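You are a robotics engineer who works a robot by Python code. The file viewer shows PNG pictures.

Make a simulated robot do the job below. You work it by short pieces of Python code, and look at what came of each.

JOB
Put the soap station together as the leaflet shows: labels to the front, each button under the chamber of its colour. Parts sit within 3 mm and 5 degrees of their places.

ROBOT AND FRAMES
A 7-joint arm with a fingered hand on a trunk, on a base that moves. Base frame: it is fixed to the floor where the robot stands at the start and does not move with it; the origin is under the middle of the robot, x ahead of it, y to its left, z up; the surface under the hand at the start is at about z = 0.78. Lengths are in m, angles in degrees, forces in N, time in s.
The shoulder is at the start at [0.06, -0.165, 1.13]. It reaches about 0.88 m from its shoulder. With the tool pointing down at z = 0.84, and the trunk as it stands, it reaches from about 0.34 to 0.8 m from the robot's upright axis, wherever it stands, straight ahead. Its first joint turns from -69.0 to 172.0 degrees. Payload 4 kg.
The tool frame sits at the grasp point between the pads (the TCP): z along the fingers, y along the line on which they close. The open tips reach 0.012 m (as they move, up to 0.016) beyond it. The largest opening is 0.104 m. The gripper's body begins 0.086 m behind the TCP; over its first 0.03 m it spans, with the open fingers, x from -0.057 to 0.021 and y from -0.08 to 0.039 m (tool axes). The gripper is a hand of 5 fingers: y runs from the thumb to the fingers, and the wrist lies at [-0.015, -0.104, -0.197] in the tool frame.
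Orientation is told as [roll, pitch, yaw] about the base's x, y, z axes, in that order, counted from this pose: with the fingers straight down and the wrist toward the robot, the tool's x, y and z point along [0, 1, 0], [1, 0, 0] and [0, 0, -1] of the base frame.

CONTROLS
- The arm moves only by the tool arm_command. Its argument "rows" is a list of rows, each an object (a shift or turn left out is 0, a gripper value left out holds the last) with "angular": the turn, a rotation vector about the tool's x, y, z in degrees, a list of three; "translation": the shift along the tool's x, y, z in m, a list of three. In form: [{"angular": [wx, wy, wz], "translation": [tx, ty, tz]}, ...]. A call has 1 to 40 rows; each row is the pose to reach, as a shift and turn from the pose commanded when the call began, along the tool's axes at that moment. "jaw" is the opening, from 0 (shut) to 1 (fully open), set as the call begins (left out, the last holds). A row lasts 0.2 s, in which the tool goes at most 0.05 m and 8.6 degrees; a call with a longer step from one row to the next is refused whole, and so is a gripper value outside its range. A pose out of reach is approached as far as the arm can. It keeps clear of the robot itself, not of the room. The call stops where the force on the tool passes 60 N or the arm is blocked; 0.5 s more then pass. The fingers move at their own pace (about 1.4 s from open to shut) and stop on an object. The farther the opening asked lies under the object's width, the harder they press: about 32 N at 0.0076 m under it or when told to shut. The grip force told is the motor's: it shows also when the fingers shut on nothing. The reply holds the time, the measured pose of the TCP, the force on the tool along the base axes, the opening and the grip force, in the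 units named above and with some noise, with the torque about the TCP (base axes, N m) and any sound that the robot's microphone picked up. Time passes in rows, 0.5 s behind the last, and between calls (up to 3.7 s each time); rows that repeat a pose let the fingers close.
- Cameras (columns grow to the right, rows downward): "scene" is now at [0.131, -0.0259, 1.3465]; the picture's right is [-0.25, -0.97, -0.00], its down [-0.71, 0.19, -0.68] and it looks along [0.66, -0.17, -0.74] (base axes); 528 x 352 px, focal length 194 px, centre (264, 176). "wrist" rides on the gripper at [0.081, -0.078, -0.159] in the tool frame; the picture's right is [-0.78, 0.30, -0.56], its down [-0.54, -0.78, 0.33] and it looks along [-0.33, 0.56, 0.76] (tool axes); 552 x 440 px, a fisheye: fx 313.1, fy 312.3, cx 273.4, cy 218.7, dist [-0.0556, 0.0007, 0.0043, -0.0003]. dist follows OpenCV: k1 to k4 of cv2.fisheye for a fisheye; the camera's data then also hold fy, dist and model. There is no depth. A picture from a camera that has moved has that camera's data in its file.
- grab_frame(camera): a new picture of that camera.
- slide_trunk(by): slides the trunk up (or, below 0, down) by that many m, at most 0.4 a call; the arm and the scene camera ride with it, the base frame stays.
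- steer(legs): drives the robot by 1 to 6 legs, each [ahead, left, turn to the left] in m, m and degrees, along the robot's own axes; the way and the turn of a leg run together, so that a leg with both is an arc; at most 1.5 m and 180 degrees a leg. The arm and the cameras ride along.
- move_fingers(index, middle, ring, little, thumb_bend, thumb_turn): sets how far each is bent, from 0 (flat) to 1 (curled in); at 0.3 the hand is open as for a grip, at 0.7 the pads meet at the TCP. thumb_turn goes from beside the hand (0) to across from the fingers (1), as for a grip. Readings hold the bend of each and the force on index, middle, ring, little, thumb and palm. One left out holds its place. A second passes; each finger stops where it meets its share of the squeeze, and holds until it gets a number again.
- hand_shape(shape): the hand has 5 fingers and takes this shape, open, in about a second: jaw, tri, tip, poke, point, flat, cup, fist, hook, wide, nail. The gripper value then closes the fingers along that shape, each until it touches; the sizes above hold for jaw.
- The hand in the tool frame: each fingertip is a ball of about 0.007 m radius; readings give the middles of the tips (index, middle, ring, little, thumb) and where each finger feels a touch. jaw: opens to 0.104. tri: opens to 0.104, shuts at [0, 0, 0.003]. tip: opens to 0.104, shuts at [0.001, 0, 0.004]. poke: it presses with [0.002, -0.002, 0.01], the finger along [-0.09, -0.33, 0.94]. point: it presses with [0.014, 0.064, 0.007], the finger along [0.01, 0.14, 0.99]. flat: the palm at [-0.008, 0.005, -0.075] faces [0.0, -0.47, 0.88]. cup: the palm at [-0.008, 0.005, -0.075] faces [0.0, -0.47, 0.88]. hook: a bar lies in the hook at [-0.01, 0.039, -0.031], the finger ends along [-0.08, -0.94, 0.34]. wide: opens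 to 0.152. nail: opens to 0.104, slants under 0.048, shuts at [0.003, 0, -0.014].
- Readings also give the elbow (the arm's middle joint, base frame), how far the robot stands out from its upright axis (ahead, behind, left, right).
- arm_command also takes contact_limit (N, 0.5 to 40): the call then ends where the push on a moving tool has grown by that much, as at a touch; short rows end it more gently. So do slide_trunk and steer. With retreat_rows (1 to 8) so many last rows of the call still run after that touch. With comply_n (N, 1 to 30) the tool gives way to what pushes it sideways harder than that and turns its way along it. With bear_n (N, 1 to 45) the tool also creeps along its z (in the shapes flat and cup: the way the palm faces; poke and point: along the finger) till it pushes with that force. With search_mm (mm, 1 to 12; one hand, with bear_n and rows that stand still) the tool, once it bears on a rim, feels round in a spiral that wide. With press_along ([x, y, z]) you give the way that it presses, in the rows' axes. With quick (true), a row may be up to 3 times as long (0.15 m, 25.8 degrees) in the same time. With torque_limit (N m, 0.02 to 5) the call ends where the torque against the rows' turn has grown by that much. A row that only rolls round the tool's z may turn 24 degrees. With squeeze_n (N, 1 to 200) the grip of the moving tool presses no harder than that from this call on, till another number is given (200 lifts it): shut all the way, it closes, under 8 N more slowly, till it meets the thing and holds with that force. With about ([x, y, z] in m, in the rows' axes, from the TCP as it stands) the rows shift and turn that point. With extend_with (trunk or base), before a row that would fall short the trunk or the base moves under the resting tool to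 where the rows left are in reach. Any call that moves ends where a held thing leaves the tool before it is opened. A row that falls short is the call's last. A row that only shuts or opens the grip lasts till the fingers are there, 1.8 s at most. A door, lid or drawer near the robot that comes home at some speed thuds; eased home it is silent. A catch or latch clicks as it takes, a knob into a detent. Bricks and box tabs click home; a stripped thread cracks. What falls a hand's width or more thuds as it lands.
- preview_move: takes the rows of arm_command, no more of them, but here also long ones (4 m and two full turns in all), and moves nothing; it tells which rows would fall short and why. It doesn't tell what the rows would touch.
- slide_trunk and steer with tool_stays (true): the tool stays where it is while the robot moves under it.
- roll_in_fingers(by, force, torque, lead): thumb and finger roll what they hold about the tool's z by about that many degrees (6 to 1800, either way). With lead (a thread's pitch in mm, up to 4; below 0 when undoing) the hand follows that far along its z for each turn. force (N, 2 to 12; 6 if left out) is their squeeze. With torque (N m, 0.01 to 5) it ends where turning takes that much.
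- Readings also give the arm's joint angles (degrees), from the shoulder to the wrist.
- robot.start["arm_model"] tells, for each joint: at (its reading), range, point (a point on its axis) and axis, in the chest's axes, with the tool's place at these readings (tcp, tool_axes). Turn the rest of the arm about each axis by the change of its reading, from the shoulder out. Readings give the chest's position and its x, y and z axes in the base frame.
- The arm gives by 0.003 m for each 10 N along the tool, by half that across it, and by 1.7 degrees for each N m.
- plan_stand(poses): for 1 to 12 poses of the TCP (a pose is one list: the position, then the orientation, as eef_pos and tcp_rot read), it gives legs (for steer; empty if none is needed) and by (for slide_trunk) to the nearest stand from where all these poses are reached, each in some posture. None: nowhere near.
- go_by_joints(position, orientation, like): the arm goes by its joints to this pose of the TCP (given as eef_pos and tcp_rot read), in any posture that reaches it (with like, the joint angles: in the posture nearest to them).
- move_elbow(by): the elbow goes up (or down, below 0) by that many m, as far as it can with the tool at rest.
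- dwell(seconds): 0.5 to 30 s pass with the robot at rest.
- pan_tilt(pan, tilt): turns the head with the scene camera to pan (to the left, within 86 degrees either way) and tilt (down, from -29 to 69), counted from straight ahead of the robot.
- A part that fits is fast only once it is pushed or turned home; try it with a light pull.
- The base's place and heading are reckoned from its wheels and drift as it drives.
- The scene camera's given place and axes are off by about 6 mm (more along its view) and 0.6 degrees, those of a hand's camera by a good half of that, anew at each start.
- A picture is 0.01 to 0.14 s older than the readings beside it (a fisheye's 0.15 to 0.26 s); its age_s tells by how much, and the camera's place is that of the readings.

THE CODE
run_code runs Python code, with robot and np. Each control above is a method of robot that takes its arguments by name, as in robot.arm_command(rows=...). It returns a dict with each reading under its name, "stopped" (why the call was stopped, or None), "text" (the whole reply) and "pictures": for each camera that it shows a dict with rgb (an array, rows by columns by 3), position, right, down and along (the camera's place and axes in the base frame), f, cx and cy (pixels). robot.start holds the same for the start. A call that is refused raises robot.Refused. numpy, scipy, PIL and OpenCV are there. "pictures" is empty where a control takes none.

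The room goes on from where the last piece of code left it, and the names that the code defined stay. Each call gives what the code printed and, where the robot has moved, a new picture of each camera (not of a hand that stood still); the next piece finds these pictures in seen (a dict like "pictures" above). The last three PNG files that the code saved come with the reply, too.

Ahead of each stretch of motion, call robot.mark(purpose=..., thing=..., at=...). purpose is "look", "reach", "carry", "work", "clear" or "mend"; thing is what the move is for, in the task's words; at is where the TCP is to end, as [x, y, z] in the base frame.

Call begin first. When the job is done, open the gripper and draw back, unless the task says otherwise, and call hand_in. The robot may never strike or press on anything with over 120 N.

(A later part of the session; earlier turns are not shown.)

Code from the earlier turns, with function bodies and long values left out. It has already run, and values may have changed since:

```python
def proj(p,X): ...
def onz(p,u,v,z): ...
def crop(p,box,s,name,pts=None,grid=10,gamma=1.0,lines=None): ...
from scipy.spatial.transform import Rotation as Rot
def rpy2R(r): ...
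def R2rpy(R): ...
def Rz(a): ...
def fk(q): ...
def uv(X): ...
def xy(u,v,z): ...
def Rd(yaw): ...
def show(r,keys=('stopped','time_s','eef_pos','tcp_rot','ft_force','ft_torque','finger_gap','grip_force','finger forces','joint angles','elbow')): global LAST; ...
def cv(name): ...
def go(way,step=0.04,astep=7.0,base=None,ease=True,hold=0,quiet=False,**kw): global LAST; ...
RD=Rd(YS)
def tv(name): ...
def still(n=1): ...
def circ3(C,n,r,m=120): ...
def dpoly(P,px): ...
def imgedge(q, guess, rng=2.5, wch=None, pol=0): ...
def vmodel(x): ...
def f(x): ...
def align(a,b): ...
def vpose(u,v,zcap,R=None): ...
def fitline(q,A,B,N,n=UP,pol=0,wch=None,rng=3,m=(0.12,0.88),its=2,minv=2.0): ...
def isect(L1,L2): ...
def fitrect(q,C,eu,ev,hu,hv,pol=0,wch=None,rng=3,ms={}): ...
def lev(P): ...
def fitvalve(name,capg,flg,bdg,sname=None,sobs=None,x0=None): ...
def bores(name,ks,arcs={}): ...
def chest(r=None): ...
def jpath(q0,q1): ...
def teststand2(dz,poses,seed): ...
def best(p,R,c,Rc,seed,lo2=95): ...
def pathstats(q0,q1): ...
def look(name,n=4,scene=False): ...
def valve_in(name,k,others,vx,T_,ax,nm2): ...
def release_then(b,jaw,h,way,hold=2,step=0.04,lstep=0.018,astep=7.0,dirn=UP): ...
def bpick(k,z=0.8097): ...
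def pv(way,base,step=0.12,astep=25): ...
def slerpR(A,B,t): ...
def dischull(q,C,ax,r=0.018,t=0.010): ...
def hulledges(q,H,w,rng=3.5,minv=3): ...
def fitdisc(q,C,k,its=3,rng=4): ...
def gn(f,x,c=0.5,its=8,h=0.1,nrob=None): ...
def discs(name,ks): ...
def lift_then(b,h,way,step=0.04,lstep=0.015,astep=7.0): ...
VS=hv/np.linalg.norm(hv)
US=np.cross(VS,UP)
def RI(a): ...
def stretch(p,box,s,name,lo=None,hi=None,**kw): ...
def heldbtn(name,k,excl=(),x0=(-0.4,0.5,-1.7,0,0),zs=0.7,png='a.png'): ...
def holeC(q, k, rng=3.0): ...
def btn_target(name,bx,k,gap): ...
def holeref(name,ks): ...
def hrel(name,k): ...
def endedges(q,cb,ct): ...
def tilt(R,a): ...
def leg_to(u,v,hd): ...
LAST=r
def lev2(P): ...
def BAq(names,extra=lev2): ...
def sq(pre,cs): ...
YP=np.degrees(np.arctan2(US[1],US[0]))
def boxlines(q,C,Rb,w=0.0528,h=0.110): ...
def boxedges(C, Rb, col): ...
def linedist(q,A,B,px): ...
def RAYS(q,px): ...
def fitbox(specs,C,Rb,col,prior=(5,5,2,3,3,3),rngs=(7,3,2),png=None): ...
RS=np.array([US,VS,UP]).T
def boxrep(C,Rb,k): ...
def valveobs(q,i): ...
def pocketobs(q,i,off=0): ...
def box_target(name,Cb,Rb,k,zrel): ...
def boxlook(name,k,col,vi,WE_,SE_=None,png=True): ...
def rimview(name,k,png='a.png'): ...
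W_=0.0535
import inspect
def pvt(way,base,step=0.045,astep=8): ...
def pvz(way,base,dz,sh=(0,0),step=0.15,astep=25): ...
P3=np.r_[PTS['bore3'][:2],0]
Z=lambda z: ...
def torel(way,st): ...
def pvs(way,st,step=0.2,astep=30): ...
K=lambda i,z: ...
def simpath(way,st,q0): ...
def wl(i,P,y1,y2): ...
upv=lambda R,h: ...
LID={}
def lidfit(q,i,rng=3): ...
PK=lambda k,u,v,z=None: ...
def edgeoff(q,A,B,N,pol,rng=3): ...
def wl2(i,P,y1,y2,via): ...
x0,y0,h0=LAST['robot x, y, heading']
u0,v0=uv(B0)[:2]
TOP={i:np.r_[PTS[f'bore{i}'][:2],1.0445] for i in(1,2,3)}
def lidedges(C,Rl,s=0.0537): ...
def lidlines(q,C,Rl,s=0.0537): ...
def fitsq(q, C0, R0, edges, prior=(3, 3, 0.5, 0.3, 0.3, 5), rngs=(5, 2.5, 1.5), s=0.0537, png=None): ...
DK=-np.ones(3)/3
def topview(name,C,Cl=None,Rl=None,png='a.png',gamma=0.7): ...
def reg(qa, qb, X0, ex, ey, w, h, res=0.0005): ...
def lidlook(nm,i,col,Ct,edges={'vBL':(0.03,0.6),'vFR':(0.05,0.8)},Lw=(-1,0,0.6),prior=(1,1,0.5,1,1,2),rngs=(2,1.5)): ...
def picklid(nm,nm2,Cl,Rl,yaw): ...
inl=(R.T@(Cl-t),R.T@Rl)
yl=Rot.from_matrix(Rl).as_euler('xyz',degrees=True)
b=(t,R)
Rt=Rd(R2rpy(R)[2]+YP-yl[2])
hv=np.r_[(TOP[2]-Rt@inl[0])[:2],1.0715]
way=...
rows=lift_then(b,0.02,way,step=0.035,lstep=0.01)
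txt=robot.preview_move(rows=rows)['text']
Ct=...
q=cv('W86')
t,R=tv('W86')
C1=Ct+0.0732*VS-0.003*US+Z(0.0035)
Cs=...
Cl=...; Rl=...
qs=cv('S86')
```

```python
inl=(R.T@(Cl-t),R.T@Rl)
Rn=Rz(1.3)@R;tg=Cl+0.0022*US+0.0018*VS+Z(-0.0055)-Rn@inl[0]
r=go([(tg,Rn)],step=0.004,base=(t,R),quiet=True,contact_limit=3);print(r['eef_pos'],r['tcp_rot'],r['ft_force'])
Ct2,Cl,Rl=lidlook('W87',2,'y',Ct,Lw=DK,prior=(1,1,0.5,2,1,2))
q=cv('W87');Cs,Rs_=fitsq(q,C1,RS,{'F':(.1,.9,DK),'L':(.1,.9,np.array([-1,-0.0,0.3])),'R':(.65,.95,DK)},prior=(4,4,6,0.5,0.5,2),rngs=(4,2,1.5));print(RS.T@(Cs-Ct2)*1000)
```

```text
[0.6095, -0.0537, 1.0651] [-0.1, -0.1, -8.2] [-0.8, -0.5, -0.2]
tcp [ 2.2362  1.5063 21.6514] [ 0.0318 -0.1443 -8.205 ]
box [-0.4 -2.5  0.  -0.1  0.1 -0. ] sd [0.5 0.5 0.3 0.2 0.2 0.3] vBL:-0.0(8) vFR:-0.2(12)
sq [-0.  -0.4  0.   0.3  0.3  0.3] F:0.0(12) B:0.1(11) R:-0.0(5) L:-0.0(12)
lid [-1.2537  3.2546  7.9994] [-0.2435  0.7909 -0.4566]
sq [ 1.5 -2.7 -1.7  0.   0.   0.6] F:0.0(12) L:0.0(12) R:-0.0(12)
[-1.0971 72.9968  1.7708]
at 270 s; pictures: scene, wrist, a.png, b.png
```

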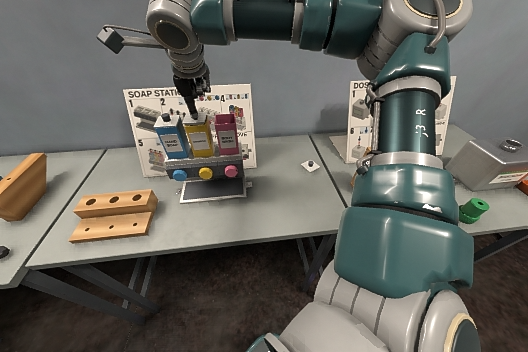

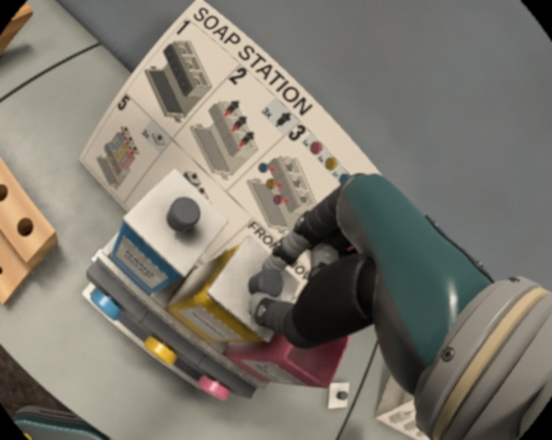

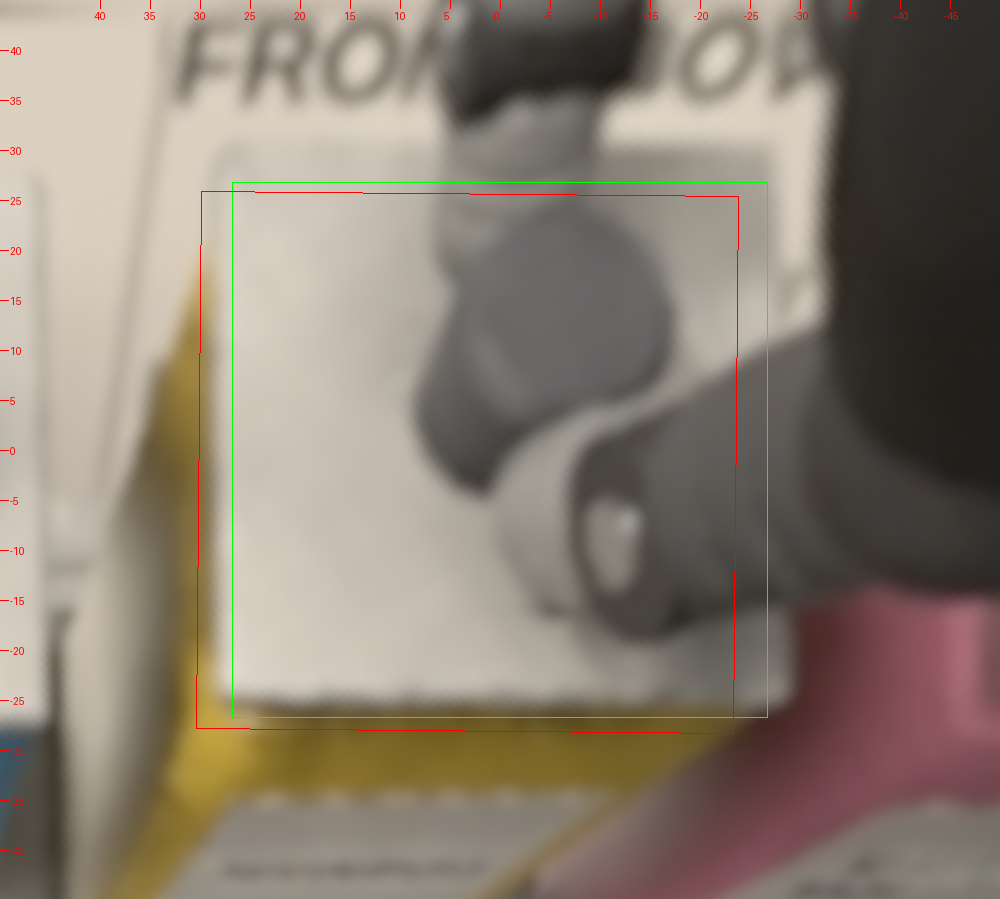

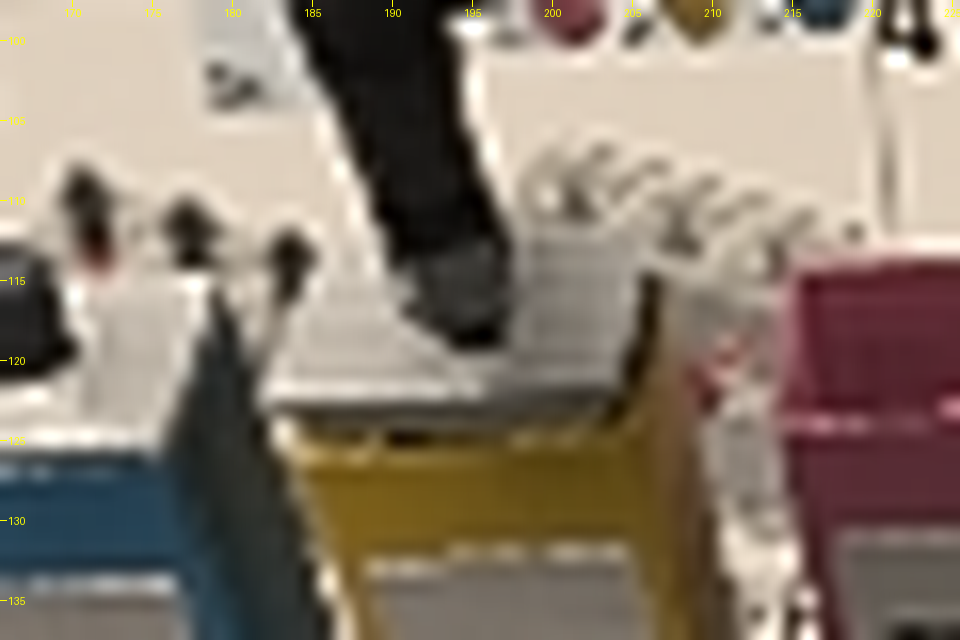

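```python
t,R=tv('W87');d=-0.0002*US-0.0027*VS;inl=(R.T@(Cl-t),R.T@Rl)
rows=[{'translation':(R.T@(d+Z(-z))).tolist(),'angular':[0,0,-0.4]} for z in (0.0,0.0005,0.002,0.0035,0.005,0.0065,0.008,0.010)]
r=robot.arm_command(rows=rows,contact_limit=3);show(r);print(r['fingertips'])
Ct3,Cl,Rl=lidlook('W88',2,'y',Ct2,Lw=DK,prior=(1,1,0.5,2,1,2))
q=cv('W88');Cs,Rs_=fitsq(q,Ct3+0.073*VS+Z(0.002),RS,{'F':(.1,.9,DK),'L':(.1,.9,np.array([-1,-0.0,0.3])),'R':(.65,.95,DK)},prior=(4,4,6,0.5,0.5,2),rngs=(4,2,1.5));print(RS.T@(Cs-Cl)*1000)
```

```text
stopped : stopped in row 8: the force on the tool changed by as much as was asked; the commanded pose now lies on the row's line, as far along as the tool got
time_s : 271.9
eef_pos : [0.6101, -0.0572, 1.0617]
tcp_rot : [-0.1, -0.1, -8.2]
ft_force : [0.5, 1.5, 0.3]
ft_torque : [-0.03, -0.03, 0.01]
finger_gap : 0.0088
grip_force : 12.3
finger forces : [12.0, 0.1, 0.0, 0.1, 11.6, 0.1]
joint angles : [-41.4, 128.7, 56.4, 102.8, 84.4, -76.2, 69.4]
elbow : [0.3137, -0.313, 1.2477]
  + touch : [[0.0013, 0.0063, 0.004], None, None, None, [0.0015, -0.013, 0.0029]]
  + joints allow a turn about the tool's z of : [70.0, -140.0]
  + heard : snap
  + stopped in row 8 : the force on the tool changed by as much as was asked; the commanded pose now lies on the row's line, as far along as the tool got
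[[0.0009, 0.0097, 0.0057], [-0.0091, -0.0016, -0.0589], [-0.027, -0.0052, -0.0657], [-0.0374, -0.0047, -0.07], [0.0007, -0.0179, 0.003]]
tcp [ 1.6587 -2.1942 18.2151] [-0.0323 -0.1236 -8.2939]
box [-1.3 -1.5  0.  -0.1  0.1 -0. ] sd [0.5 0.4 0.3 0.2 0.2 0.3] vBL:-0.2(7) vFR:-0.1(12)
sq [-0.3  0.1  0.1 -0.2 -0.6 -0.1] F:0.0(12) B:-0.0(11) R:-0.0(4) L:-0.0(12)
lid [-0.828   1.1828  4.625 ] [-0.5534  0.2038 -0.6448]
sq [0.9 0.6 0.5 0.  0.  0.3] F:-0.0(12) L:0.0(12) R:0.1(12)
[ 1.7638 72.4127 -2.0971]
at 272 s; pictures: scene, wrist, a.png, b.png
```

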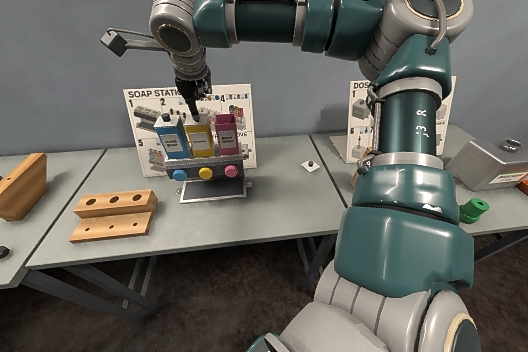

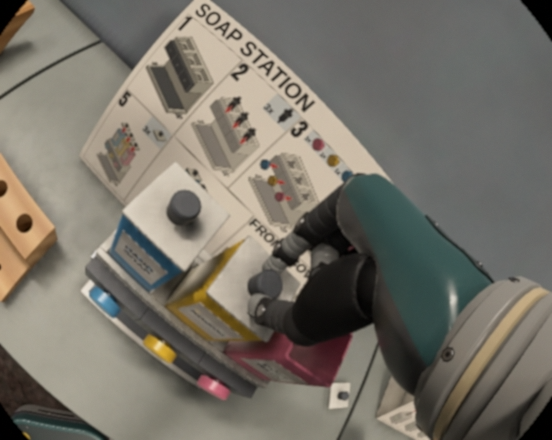

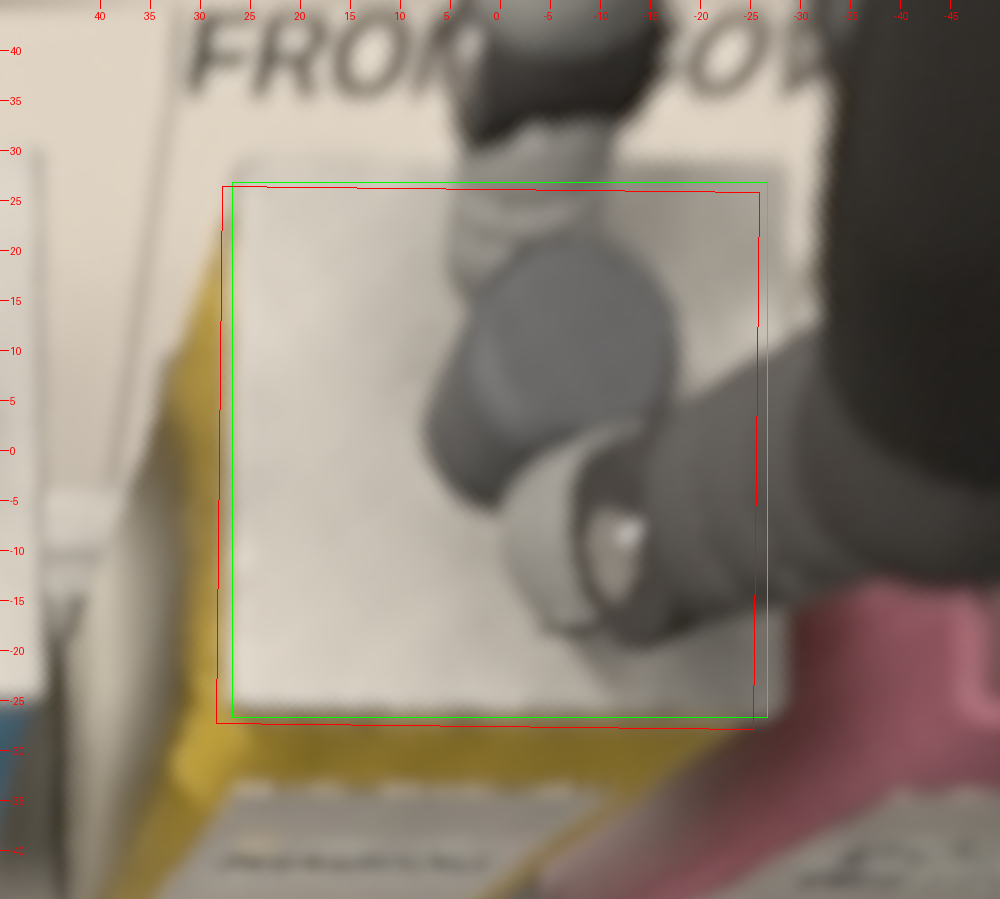

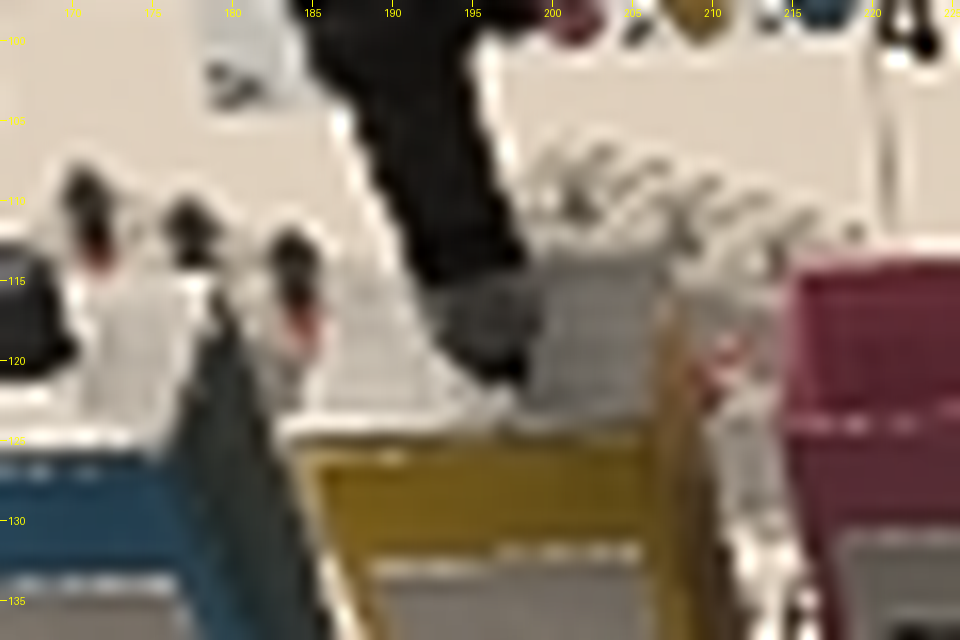

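```python
crop(cv('W65'),(240,330,400,440),6,'a.png')
crop(cv('S71'),(300,140,460,250),6,'b.png')
crop(cv('S85'),(300,120,460,230),6,'c.png')
```

```text
at 272 s; pictures: a.png, b.png, c.png
```

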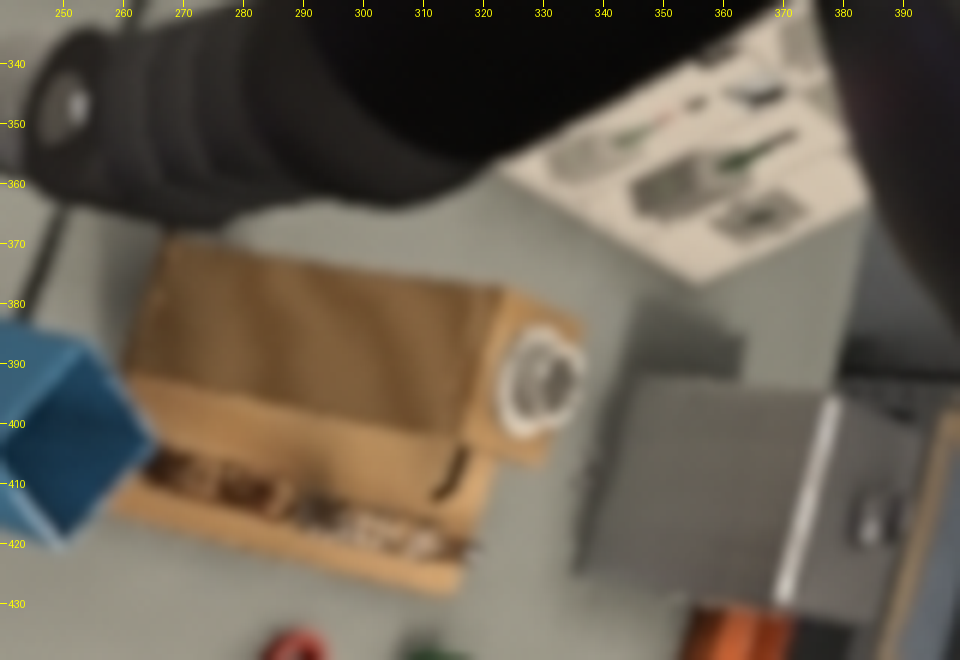

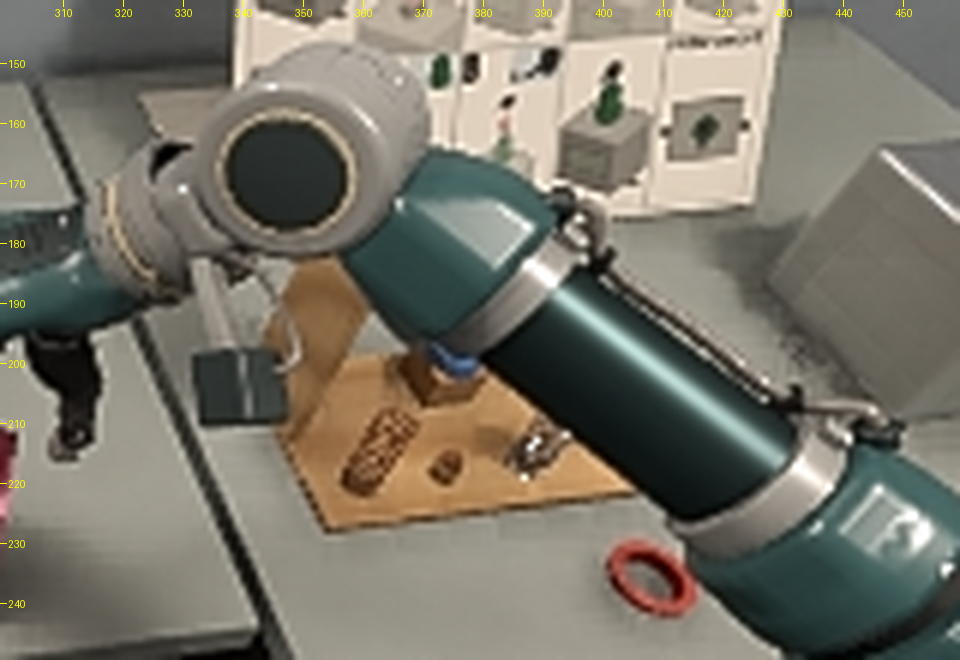

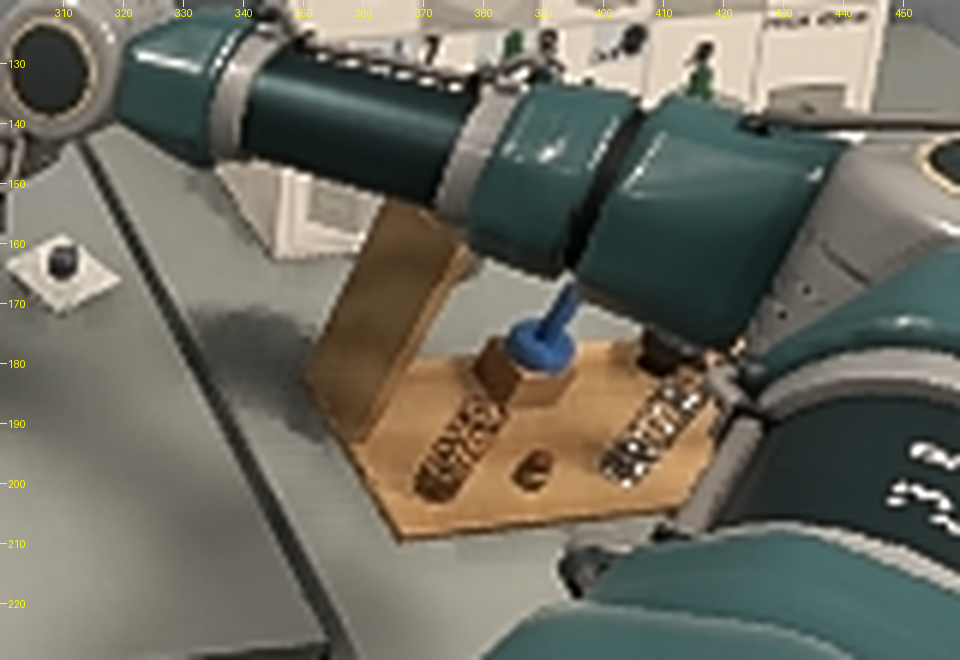

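```python
q65=cv('W65');s66=cv('S66');crop(s66,(335,155,440,240),9,'a.png')
for nm,(u_,v_) in {'footF':(359,193.5),'footB':(350.5,183)}.items(): print(nm,uv(onz(cv('S85'),u_,v_,0.787)))
A=onz(cv('S85'),359,193.5,0.787)
for z in np.arange(0.88,1.0,0.01): print(round(z,2),proj(q65,np.r_[A[:2],z]).round(0),proj(cv('S85'),np.r_[A[:2],z]).round(0))
L3=LID[3][0];c=np.array(LAST['chest position'])
for yaw in (19,-5):
    o=simpath([(xy(0.02,-0.3,1.05),Rd(yaw)),(np.r_[L3[:2],0.802],Rd(yaw))],(u0,v0,h0,0),LAST['joint angles']);print(o[-1])
    P=fk(np.array(o[-1][0],float))[2]@Rz(h0).T+c;print([uv(p).round(3).tolist() for p in P[[3,5]]])
```

```text
footF [-0.1074 -0.4979  0.787 ]
footB [-0.0576 -0.4903  0.787 ]
0.88 [294. 398.] [370. 174.]
0.89 [297. 399.] [371. 172.]
0.9 [301. 399.] [372. 169.]
0.91 [305. 400.] [374. 167.]
0.92 [308. 401.] [375. 164.]
0.93 [312. 401.] [376. 162.]
0.94 [316. 402.] [378. 159.]
0.95 [320. 403.] [379. 156.]
0.96 [324. 403.] [381. 154.]
0.97 [328. 404.] [382. 151.]
0.98 [333. 405.] [384. 148.]
0.99 [337. 405.] [386. 145.]
([-31, 66, 41, 87, 85, -62, -26], 32, 0)
[[-0.329, -0.527, 0.97], [-0.018, -0.453, 0.998]]
([-33, 63, 42, 97, 63, -61, 9], 29, 0)
[[-0.343, -0.528, 0.959], [-0.045, -0.417, 0.997]]
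at 272 s; pictures: a.png
```

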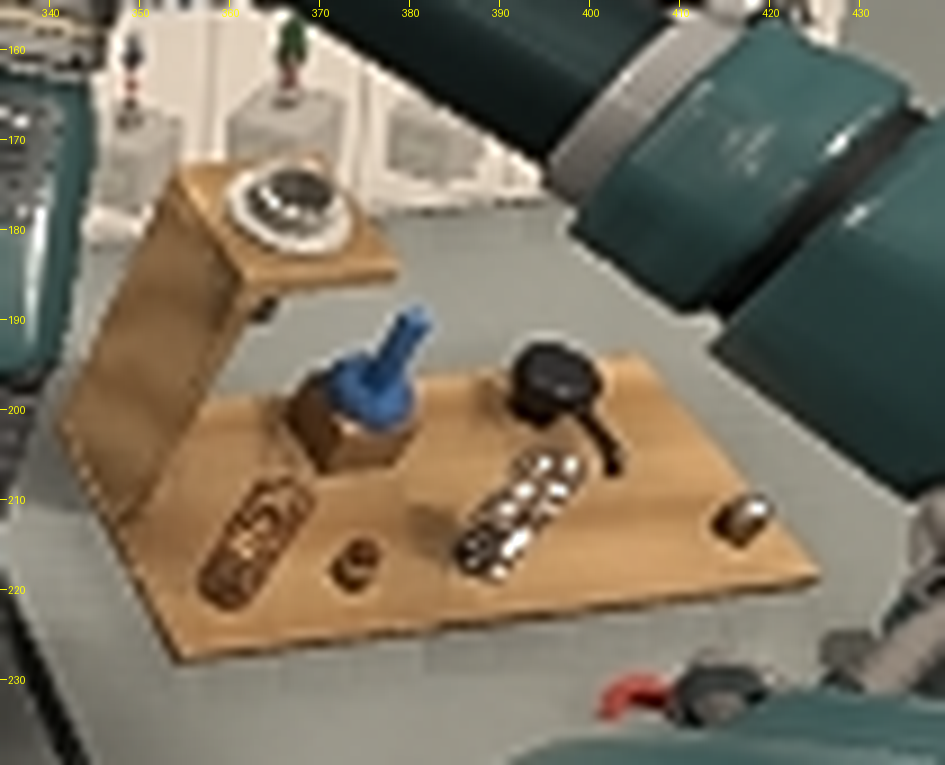

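```python
t,R=tv('W88');b=(t,R)
def segd(A,B,X): d=B-A;s=np.clip((X-A)@d/(d@d),0,1);return np.linalg.norm(A+s*d-X)
ST=[xy(-0.107,-0.495,0.955),xy(-0.05,-0.487,0.955),xy(-0.115,-0.555,0.955),xy(-0.085,-0.525,0.97)]
for yaw in (-20,-45,-71):
    Rg=Rd(yaw)
    way=[(xy(-0.005,-0.15,1.095),Rd(-8+(yaw+8)*0.4)),(xy(0.04,-0.33,1.0),Rd(-8+(yaw+8)*0.9)),(np.r_[L3[:2],0.89],Rg),(np.r_[L3[:2],0.829],Rg)]
    full=[(t+Z(0.03),R)]+way+[(np.r_[L3[:2],0.802],Rg)]
    o=simpath(full,(u0,v0,h0,0),LAST['joint angles']);P=fk(np.array(o[-1][0],float))[2]@Rz(h0).T+c
    print(yaw,o[-1],[uv(p).round(3).tolist() for p in P[[3,5]]],[round(segd(P[3],P[5],X),3) for X in ST])
    print(pvt(full+[(xy(0.03,-0.3,1.0),Rg),(xy(-0.005,-0.2,1.09),Rd(-30)),(P3+Z(1.075),Rd(-7)),(P3+Z(1.06),Rd(-7))],b,0.08,15))
```

```text
-20 ([-34, 64, 40, 101, 52, -65, 31], 32, 0) [[-0.341, -0.53, 0.964], [-0.054, -0.392, 0.995]] [np.float64(0.077), np.float64(0.095), np.float64(0.124), np.float64(0.108)]
(14, 'every row is in reach')
-45 ([-36, 72, 34, 103, 42, -74, 67], 30, 0) [[-0.314, -0.53, 1.0], [-0.049, -0.349, 0.996]] [np.float64(0.098), np.float64(0.121), np.float64(0.14), np.float64(0.128)]
(14, 'every row is in reach')
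-71 ([-42, 88, 28, 100, 49, -82, 102], 24, 0) [[-0.263, -0.51, 1.073], [-0.027, -0.307, 0.997]] [np.float64(0.124), np.float64(0.142), np.float64(0.162), np.float64(0.146)]
(15, 'every row is in reach')
at 272 s; pictures: scene, wrist
```

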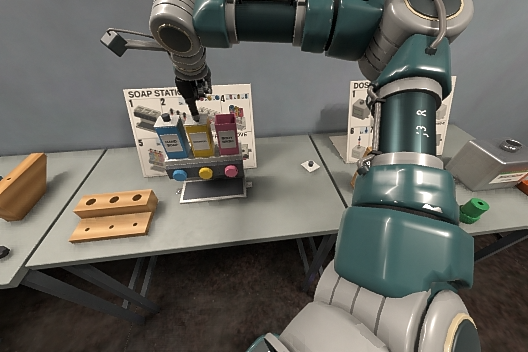

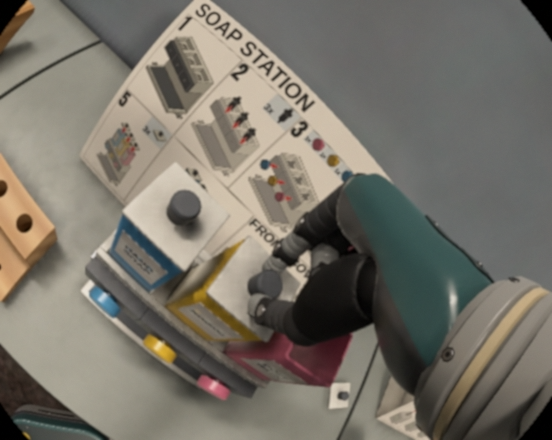

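```python
robot.mark(purpose='clear',thing='second lid',at=(t+Z(0.03)).round(3).tolist())
r=robot.arm_command(rows=release_then(b,0.4,0.03,[],hold=2,lstep=0.015),jaw=0.4);show(r,('stopped','eef_pos','ft_force','finger_gap'))
look('W89',6,scene=True)
if not r['stopped']:
    robot.mark(purpose='reach',thing='third lid',at=np.r_[L3[:2],0.802].round(3).tolist())
    r=go(way,0.042,base=(t+Z(0.03),R));print(r['fingertips'])
    look('W90',8,scene=True);q=cv('W90');t,R=tv('W90')
    Cl,Rl=fitsq(q,L3,Rz(5.7-90),{'L':(.08,.92,DK),'F':(.25,.92,DK),'B':(.06,.7,DK)},prior=(5,5,0.5,0.2,0.2,3),rngs=(8,3,1.5),png=((160,200,340,380),5,'a.png'))
    print('in tool',R.T@(Cl-t)*1000,Rot.from_matrix(Rl).as_euler('xyz',degrees=True),R2rpy(R))
    qs=cv('S90');cc=proj(qs,TOP[2]).round().astype(int);crop(qs,(cc[0]-55,cc[1]-30,cc[0]+50,cc[1]+50),10,'b.png')
crop(cv('W89'),(100,150,330,390),4,'c.png')
```

```text
stopped : None
eef_pos : [0.6091, -0.0546, 1.0927]
ft_force : [0.8, 0.6, 1.1]
finger_gap : 0.0425
  + joints allow a turn about the tool's z of : [60.0, -140.0]
stopped : None
time_s : 277.8
eef_pos : [0.5447, -0.4231, 0.8282]
tcp_rot : [-0.1, 0.1, -70.4]
ft_force : [-0.6, 0.7, 0.9]
ft_torque : [0.03, 0.0, 0.0]
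finger_gap : 0.0425
grip_force : 0.1
finger forces : [0.0, 0.1, 0.0, 0.0, 0.0, 0.0]
joint angles : [-33.6, 88.8, 24.4, 99.4, 50.1, -85.3, 98.3]
elbow : [0.196, -0.4334, 1.0771]
  + joints allow a turn about the tool's z of : [100.0, -130.0]
[[-0.0004, 0.028, 0.0041], [-0.0082, -0.0038, -0.0468], [-0.0246, -0.0072, -0.0553], [-0.0362, -0.0082, -0.0613], [0.0006, -0.0281, 0.0031]]
sq [-2.6 -2.1 -0.3 -0.   0.1 -0.1] L:0.0(12) F:0.1(12) B:0.2(12)
in tool [-5.2267 -3.5219 39.5928] [ -0.0044   0.071  -84.4215] [ -0.0562  -0.0855 -70.6515]
at 278 s; pictures: scene, wrist, a.png, b.png, c.png
```

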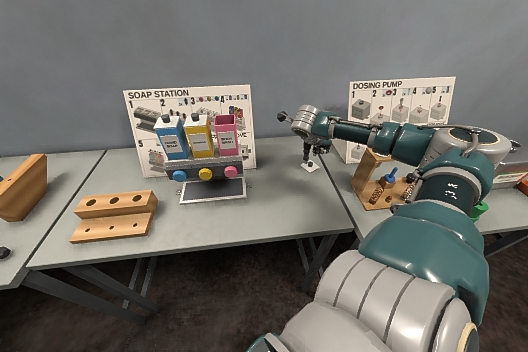

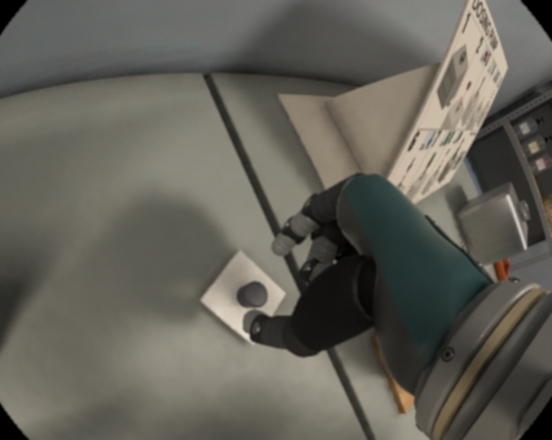

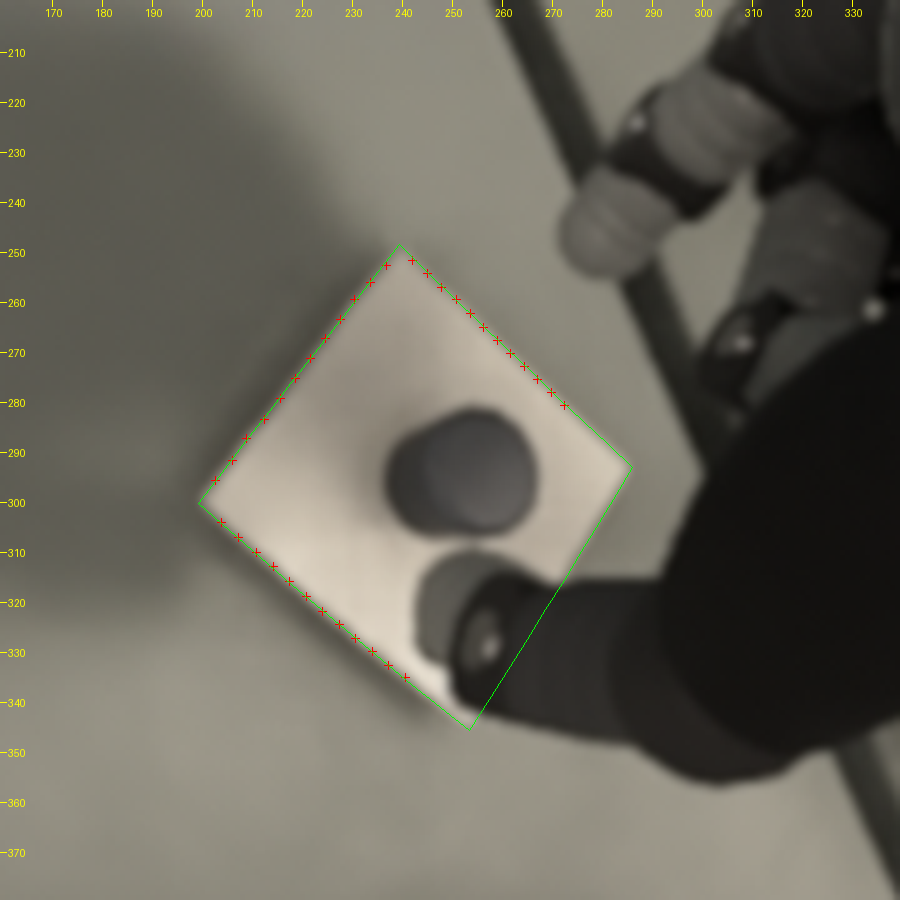

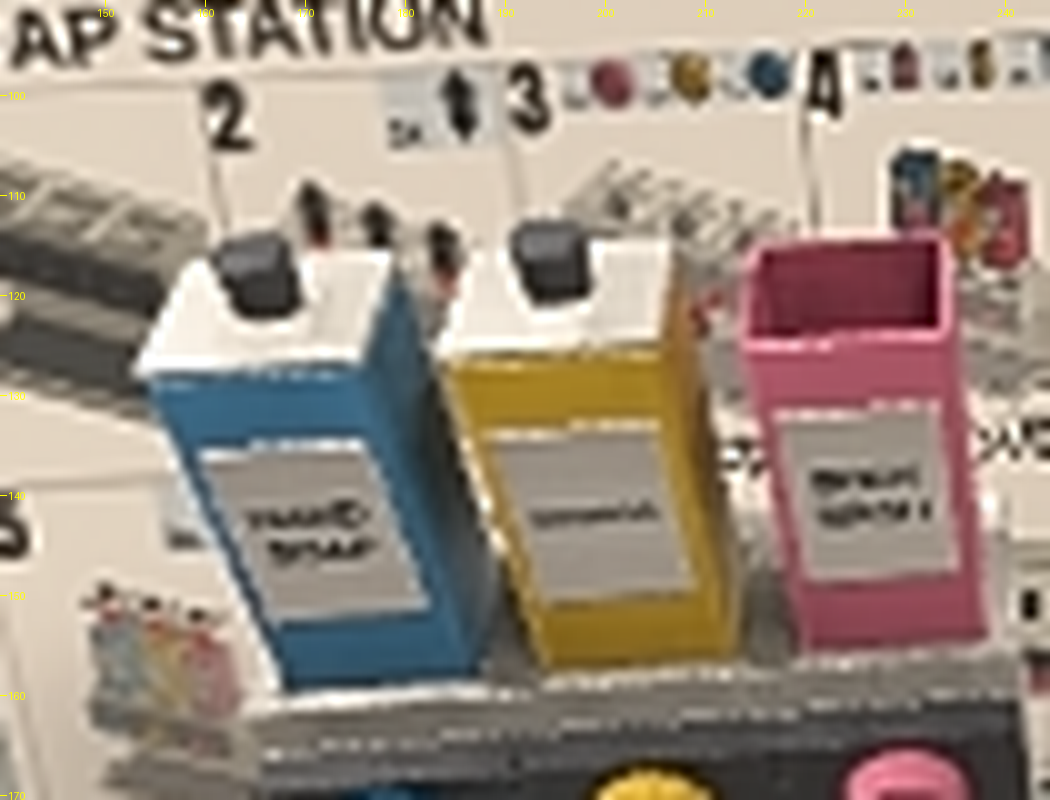

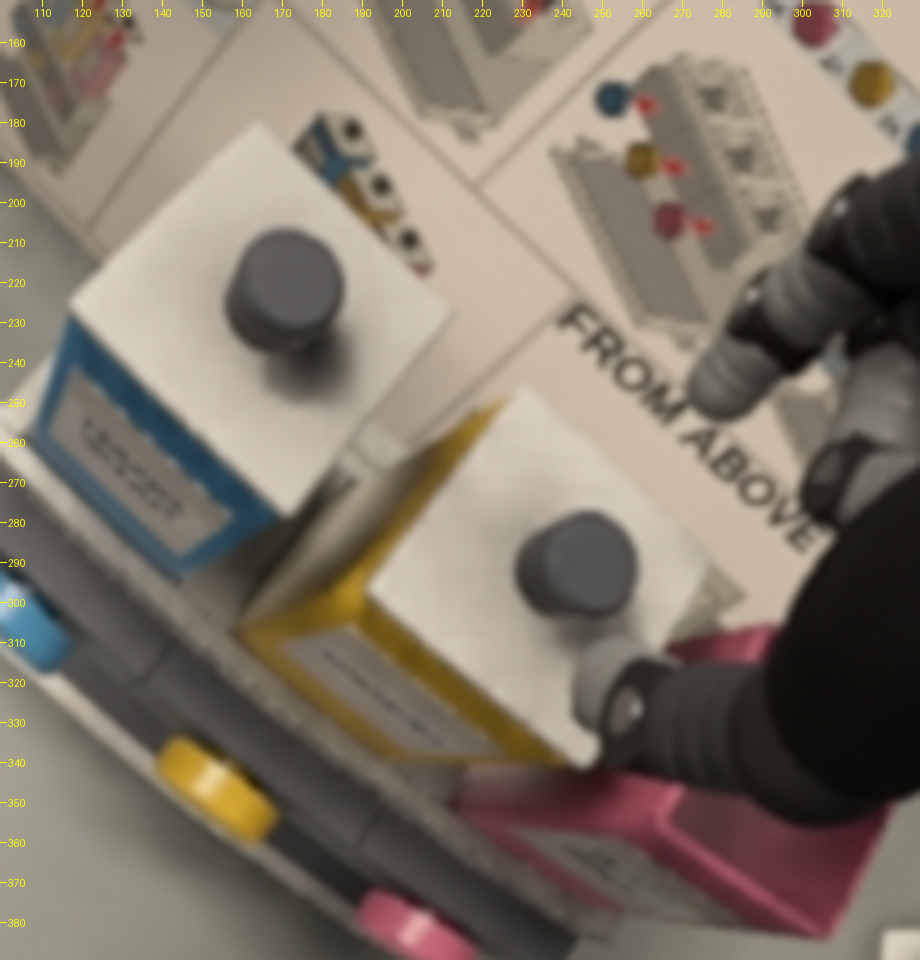

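```python
Cl,Rl=picklid('W90','W91',Cl,Rl,-70.7)
```

```text
stopped : None
eef_pos : [0.5378, -0.4211, 0.8037]
ft_force : [-0.3, 0.6, 0.3]
finger forces : [0.0, 0.0, 0.0, 0.1, 0.1, 0.0]
  + joints allow a turn about the tool's z of : [90.0, -130.0]
stopped : None
time_s : 281.8
eef_pos : [0.5377, -0.4211, 0.8035]
tcp_rot : [-0.1, 0.1, -70.4]
ft_force : [-0.4, -0.2, -1.3]
ft_torque : [0.01, -0.01, 0.04]
finger_gap : 0.0159
grip_force : 11.9
finger forces : [10.7, 0.1, 0.1, 0.1, 10.7, 0.0]
joint angles : [-34.7, 88.0, 21.9, 100.2, 48.6, -82.9, 101.0]
elbow : [0.1923, -0.4334, 1.073]
  + mean force : [-0.09, 0.01, 0.02]
  + touch : [[0.001, 0.0105, 0.0033], None, None, None, [0.0006, -0.0099, 0.0022]]
  + joints allow a turn about the tool's z of : [90.0, -130.0]
[[-0.0001, 0.0139, 0.0038], [-0.0085, -0.0033, -0.0543], [-0.0251, -0.0067, -0.0627], [-0.0361, -0.0074, -0.0683], [0.0004, -0.0151, 0.0032]]
sq [-0.1  0.3 -0.3 -0.1  0.2  2.2] L:-0.0(12) F:0.2(12) B:0.2(12)
in tool [ 0.5431 -0.2005 14.564 ] [ -0.0542   0.2415 -82.2605] [ -0.0753   0.0311 -70.5954]
at 282 s; pictures: scene, wrist, a.png
```

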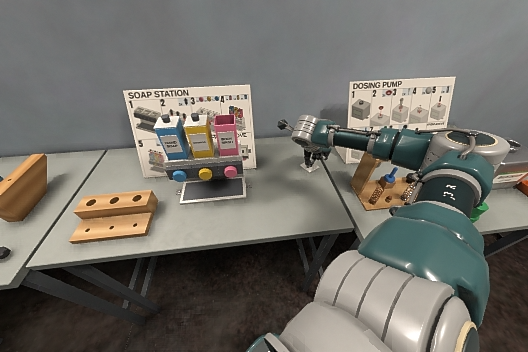

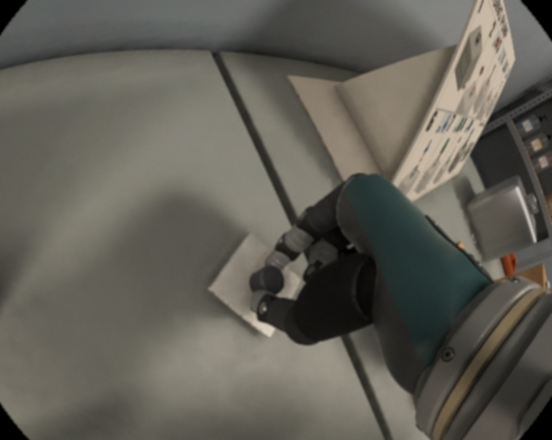

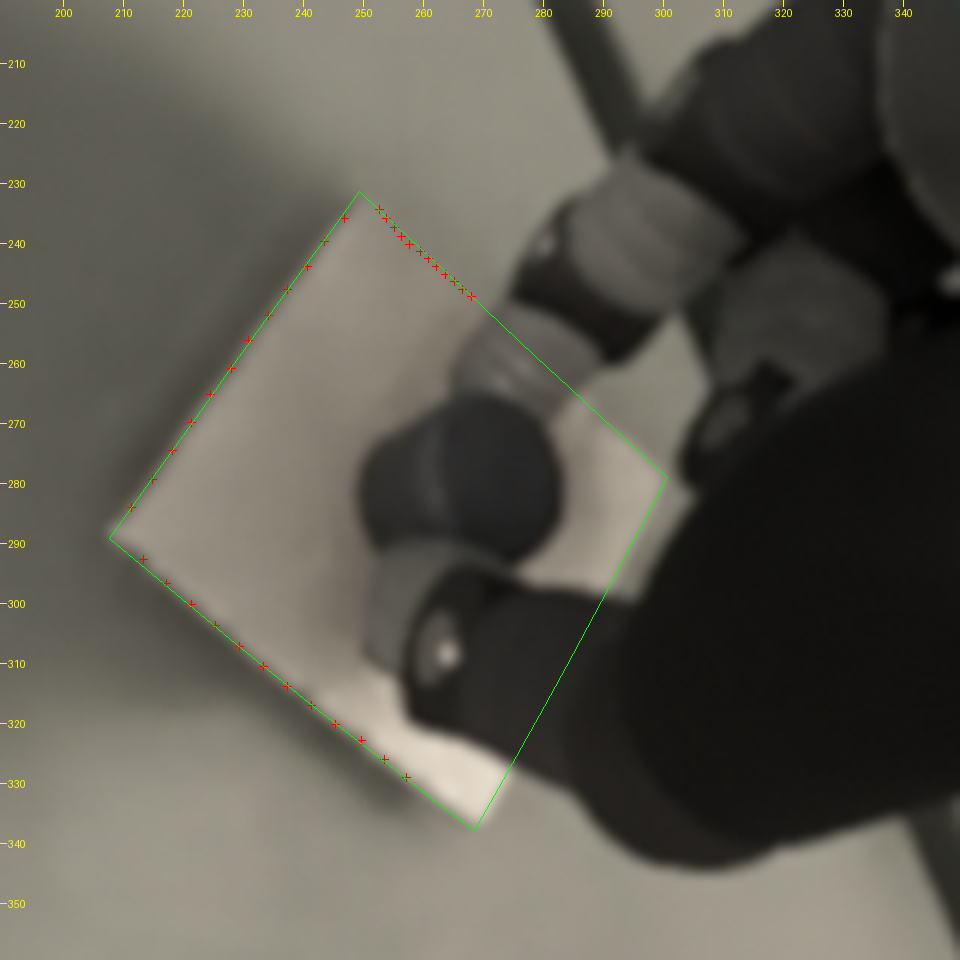

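```python
t,R=tv('W91');inl=(R.T@(Cl-t),R.T@Rl);yl=Rot.from_matrix(Rl).as_euler('xyz',degrees=True)
b=(t,R);Rt=Rd(R2rpy(R)[2]+YP-yl[2]+1.0);hv=np.r_[(TOP[3]-Rt@inl[0]+0.0015*US)[:2],1.0715]
way=[(xy(0.04,-0.33,0.94),slerpR(R,Rt,0.25)),(xy(0.0,-0.18,1.09),slerpR(R,Rt,0.85)),(hv+[0,0,0.017]-0.008*VS,Rt),(hv,Rt)]
rows=lift_then(b,0.02,way,step=0.035,lstep=0.01);rows+=[rows[-1]];txt=robot.preview_move(rows=rows)['text'];print(len(rows),txt[:200])
if txt.startswith('every'):
    robot.mark(purpose='carry',thing='third lid onto the pink chamber',at=np.r_[hv[:2],1.062].round(3).tolist())
    r=robot.arm_command(rows=rows);show(r);print(r['fingertips'])
    Ct,Cl,Rl=lidlook('W92',3,'p',TOP[3],Lw=DK,rngs=(2.5,2,1.5),prior=(1,1,0.5,2,1,2))
    q=cv('W92');Cs,Rs_=fitsq(q,Ct+0.072*VS+Z(0.002),RS,{'F':(.1,.9,DK),'L':(.1,.9,np.array([-1,-0.0,0.3])),'R':(.65,.95,DK)},prior=(4,4,4,0.5,0.5,2),rngs=(5,2,1.5));print('yellow lid - Ct',RS.T@(Cs-Ct)*1000)
    crop(q,(110,160,330,370),5,'c.png',lines=boxlines(q,Ct,RS,W_,0.099)+lidlines(q,Cl,Rl)+lidlines(q,Cs,Rs_))
```

```text
19 every row is in reach
fingertips at the last pose, as now bent (base frame): [[0.597, -0.126, 1.069], [0.579, -0.132, 1.128], [0.574, -0.148, 1.136], [0.571, -0.159, 1.141], [0.568, -0.122, 1.07]]
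stopped : None
time_s : 286.1
eef_pos : [0.5822, -0.124, 1.0732]
tcp_rot : [0.1, -0.2, -7.8]
ft_force : [0.4, 0.8, -0.1]
ft_torque : [-0.02, 0.0, 0.04]
finger_gap : 0.0159
grip_force : 12.2
finger forces : [10.5, 0.0, 0.0, 0.0, 10.6, 0.0]
joint angles : [-32.8, 117.9, 52.1, 108.0, 84.3, -78.7, 62.4]
elbow : [0.2726, -0.3633, 1.225]
  + touch : [[0.0014, 0.0097, 0.0036], None, None, None, [0.0005, -0.0095, 0.0019]]
  + joints allow a turn about the tool's z of : [90.0, -150.0]
[[-0.0001, 0.0139, 0.0038], [-0.0081, -0.0009, -0.058], [-0.0245, -0.0055, -0.0651], [-0.0373, -0.0053, -0.0696], [0.0004, -0.0151, 0.0032]]
tcp [ 1.4686 -2.3582 26.7358] [ 0.0419 -0.2165 -7.9203]
box [-0.  -3.6  0.  -0.1  0.1 -0. ] sd [0.5 0.4 0.3 0.2 0.2 0.3] vBL:-0.1(12) vFR:-0.2(12)
sq [ 0.5  0.6  0.   0.5  0.  -0. ] F:-0.0(12) B:-0.0(3) L:0.0(11)
lid [ 1.6881  2.3136 12.2093] [0.5691 0.0568 0.7721]
sq [ 0.3  1.7 -0.5  0.1  0.  -0. ] F:-0.0(12) L:-0.0(12) R:0.1(12)
yellow lid - Ct [ 0.2783 73.7328  1.4927]
at 286 s; pictures: scene, wrist, a.png, b.png, c.png
```

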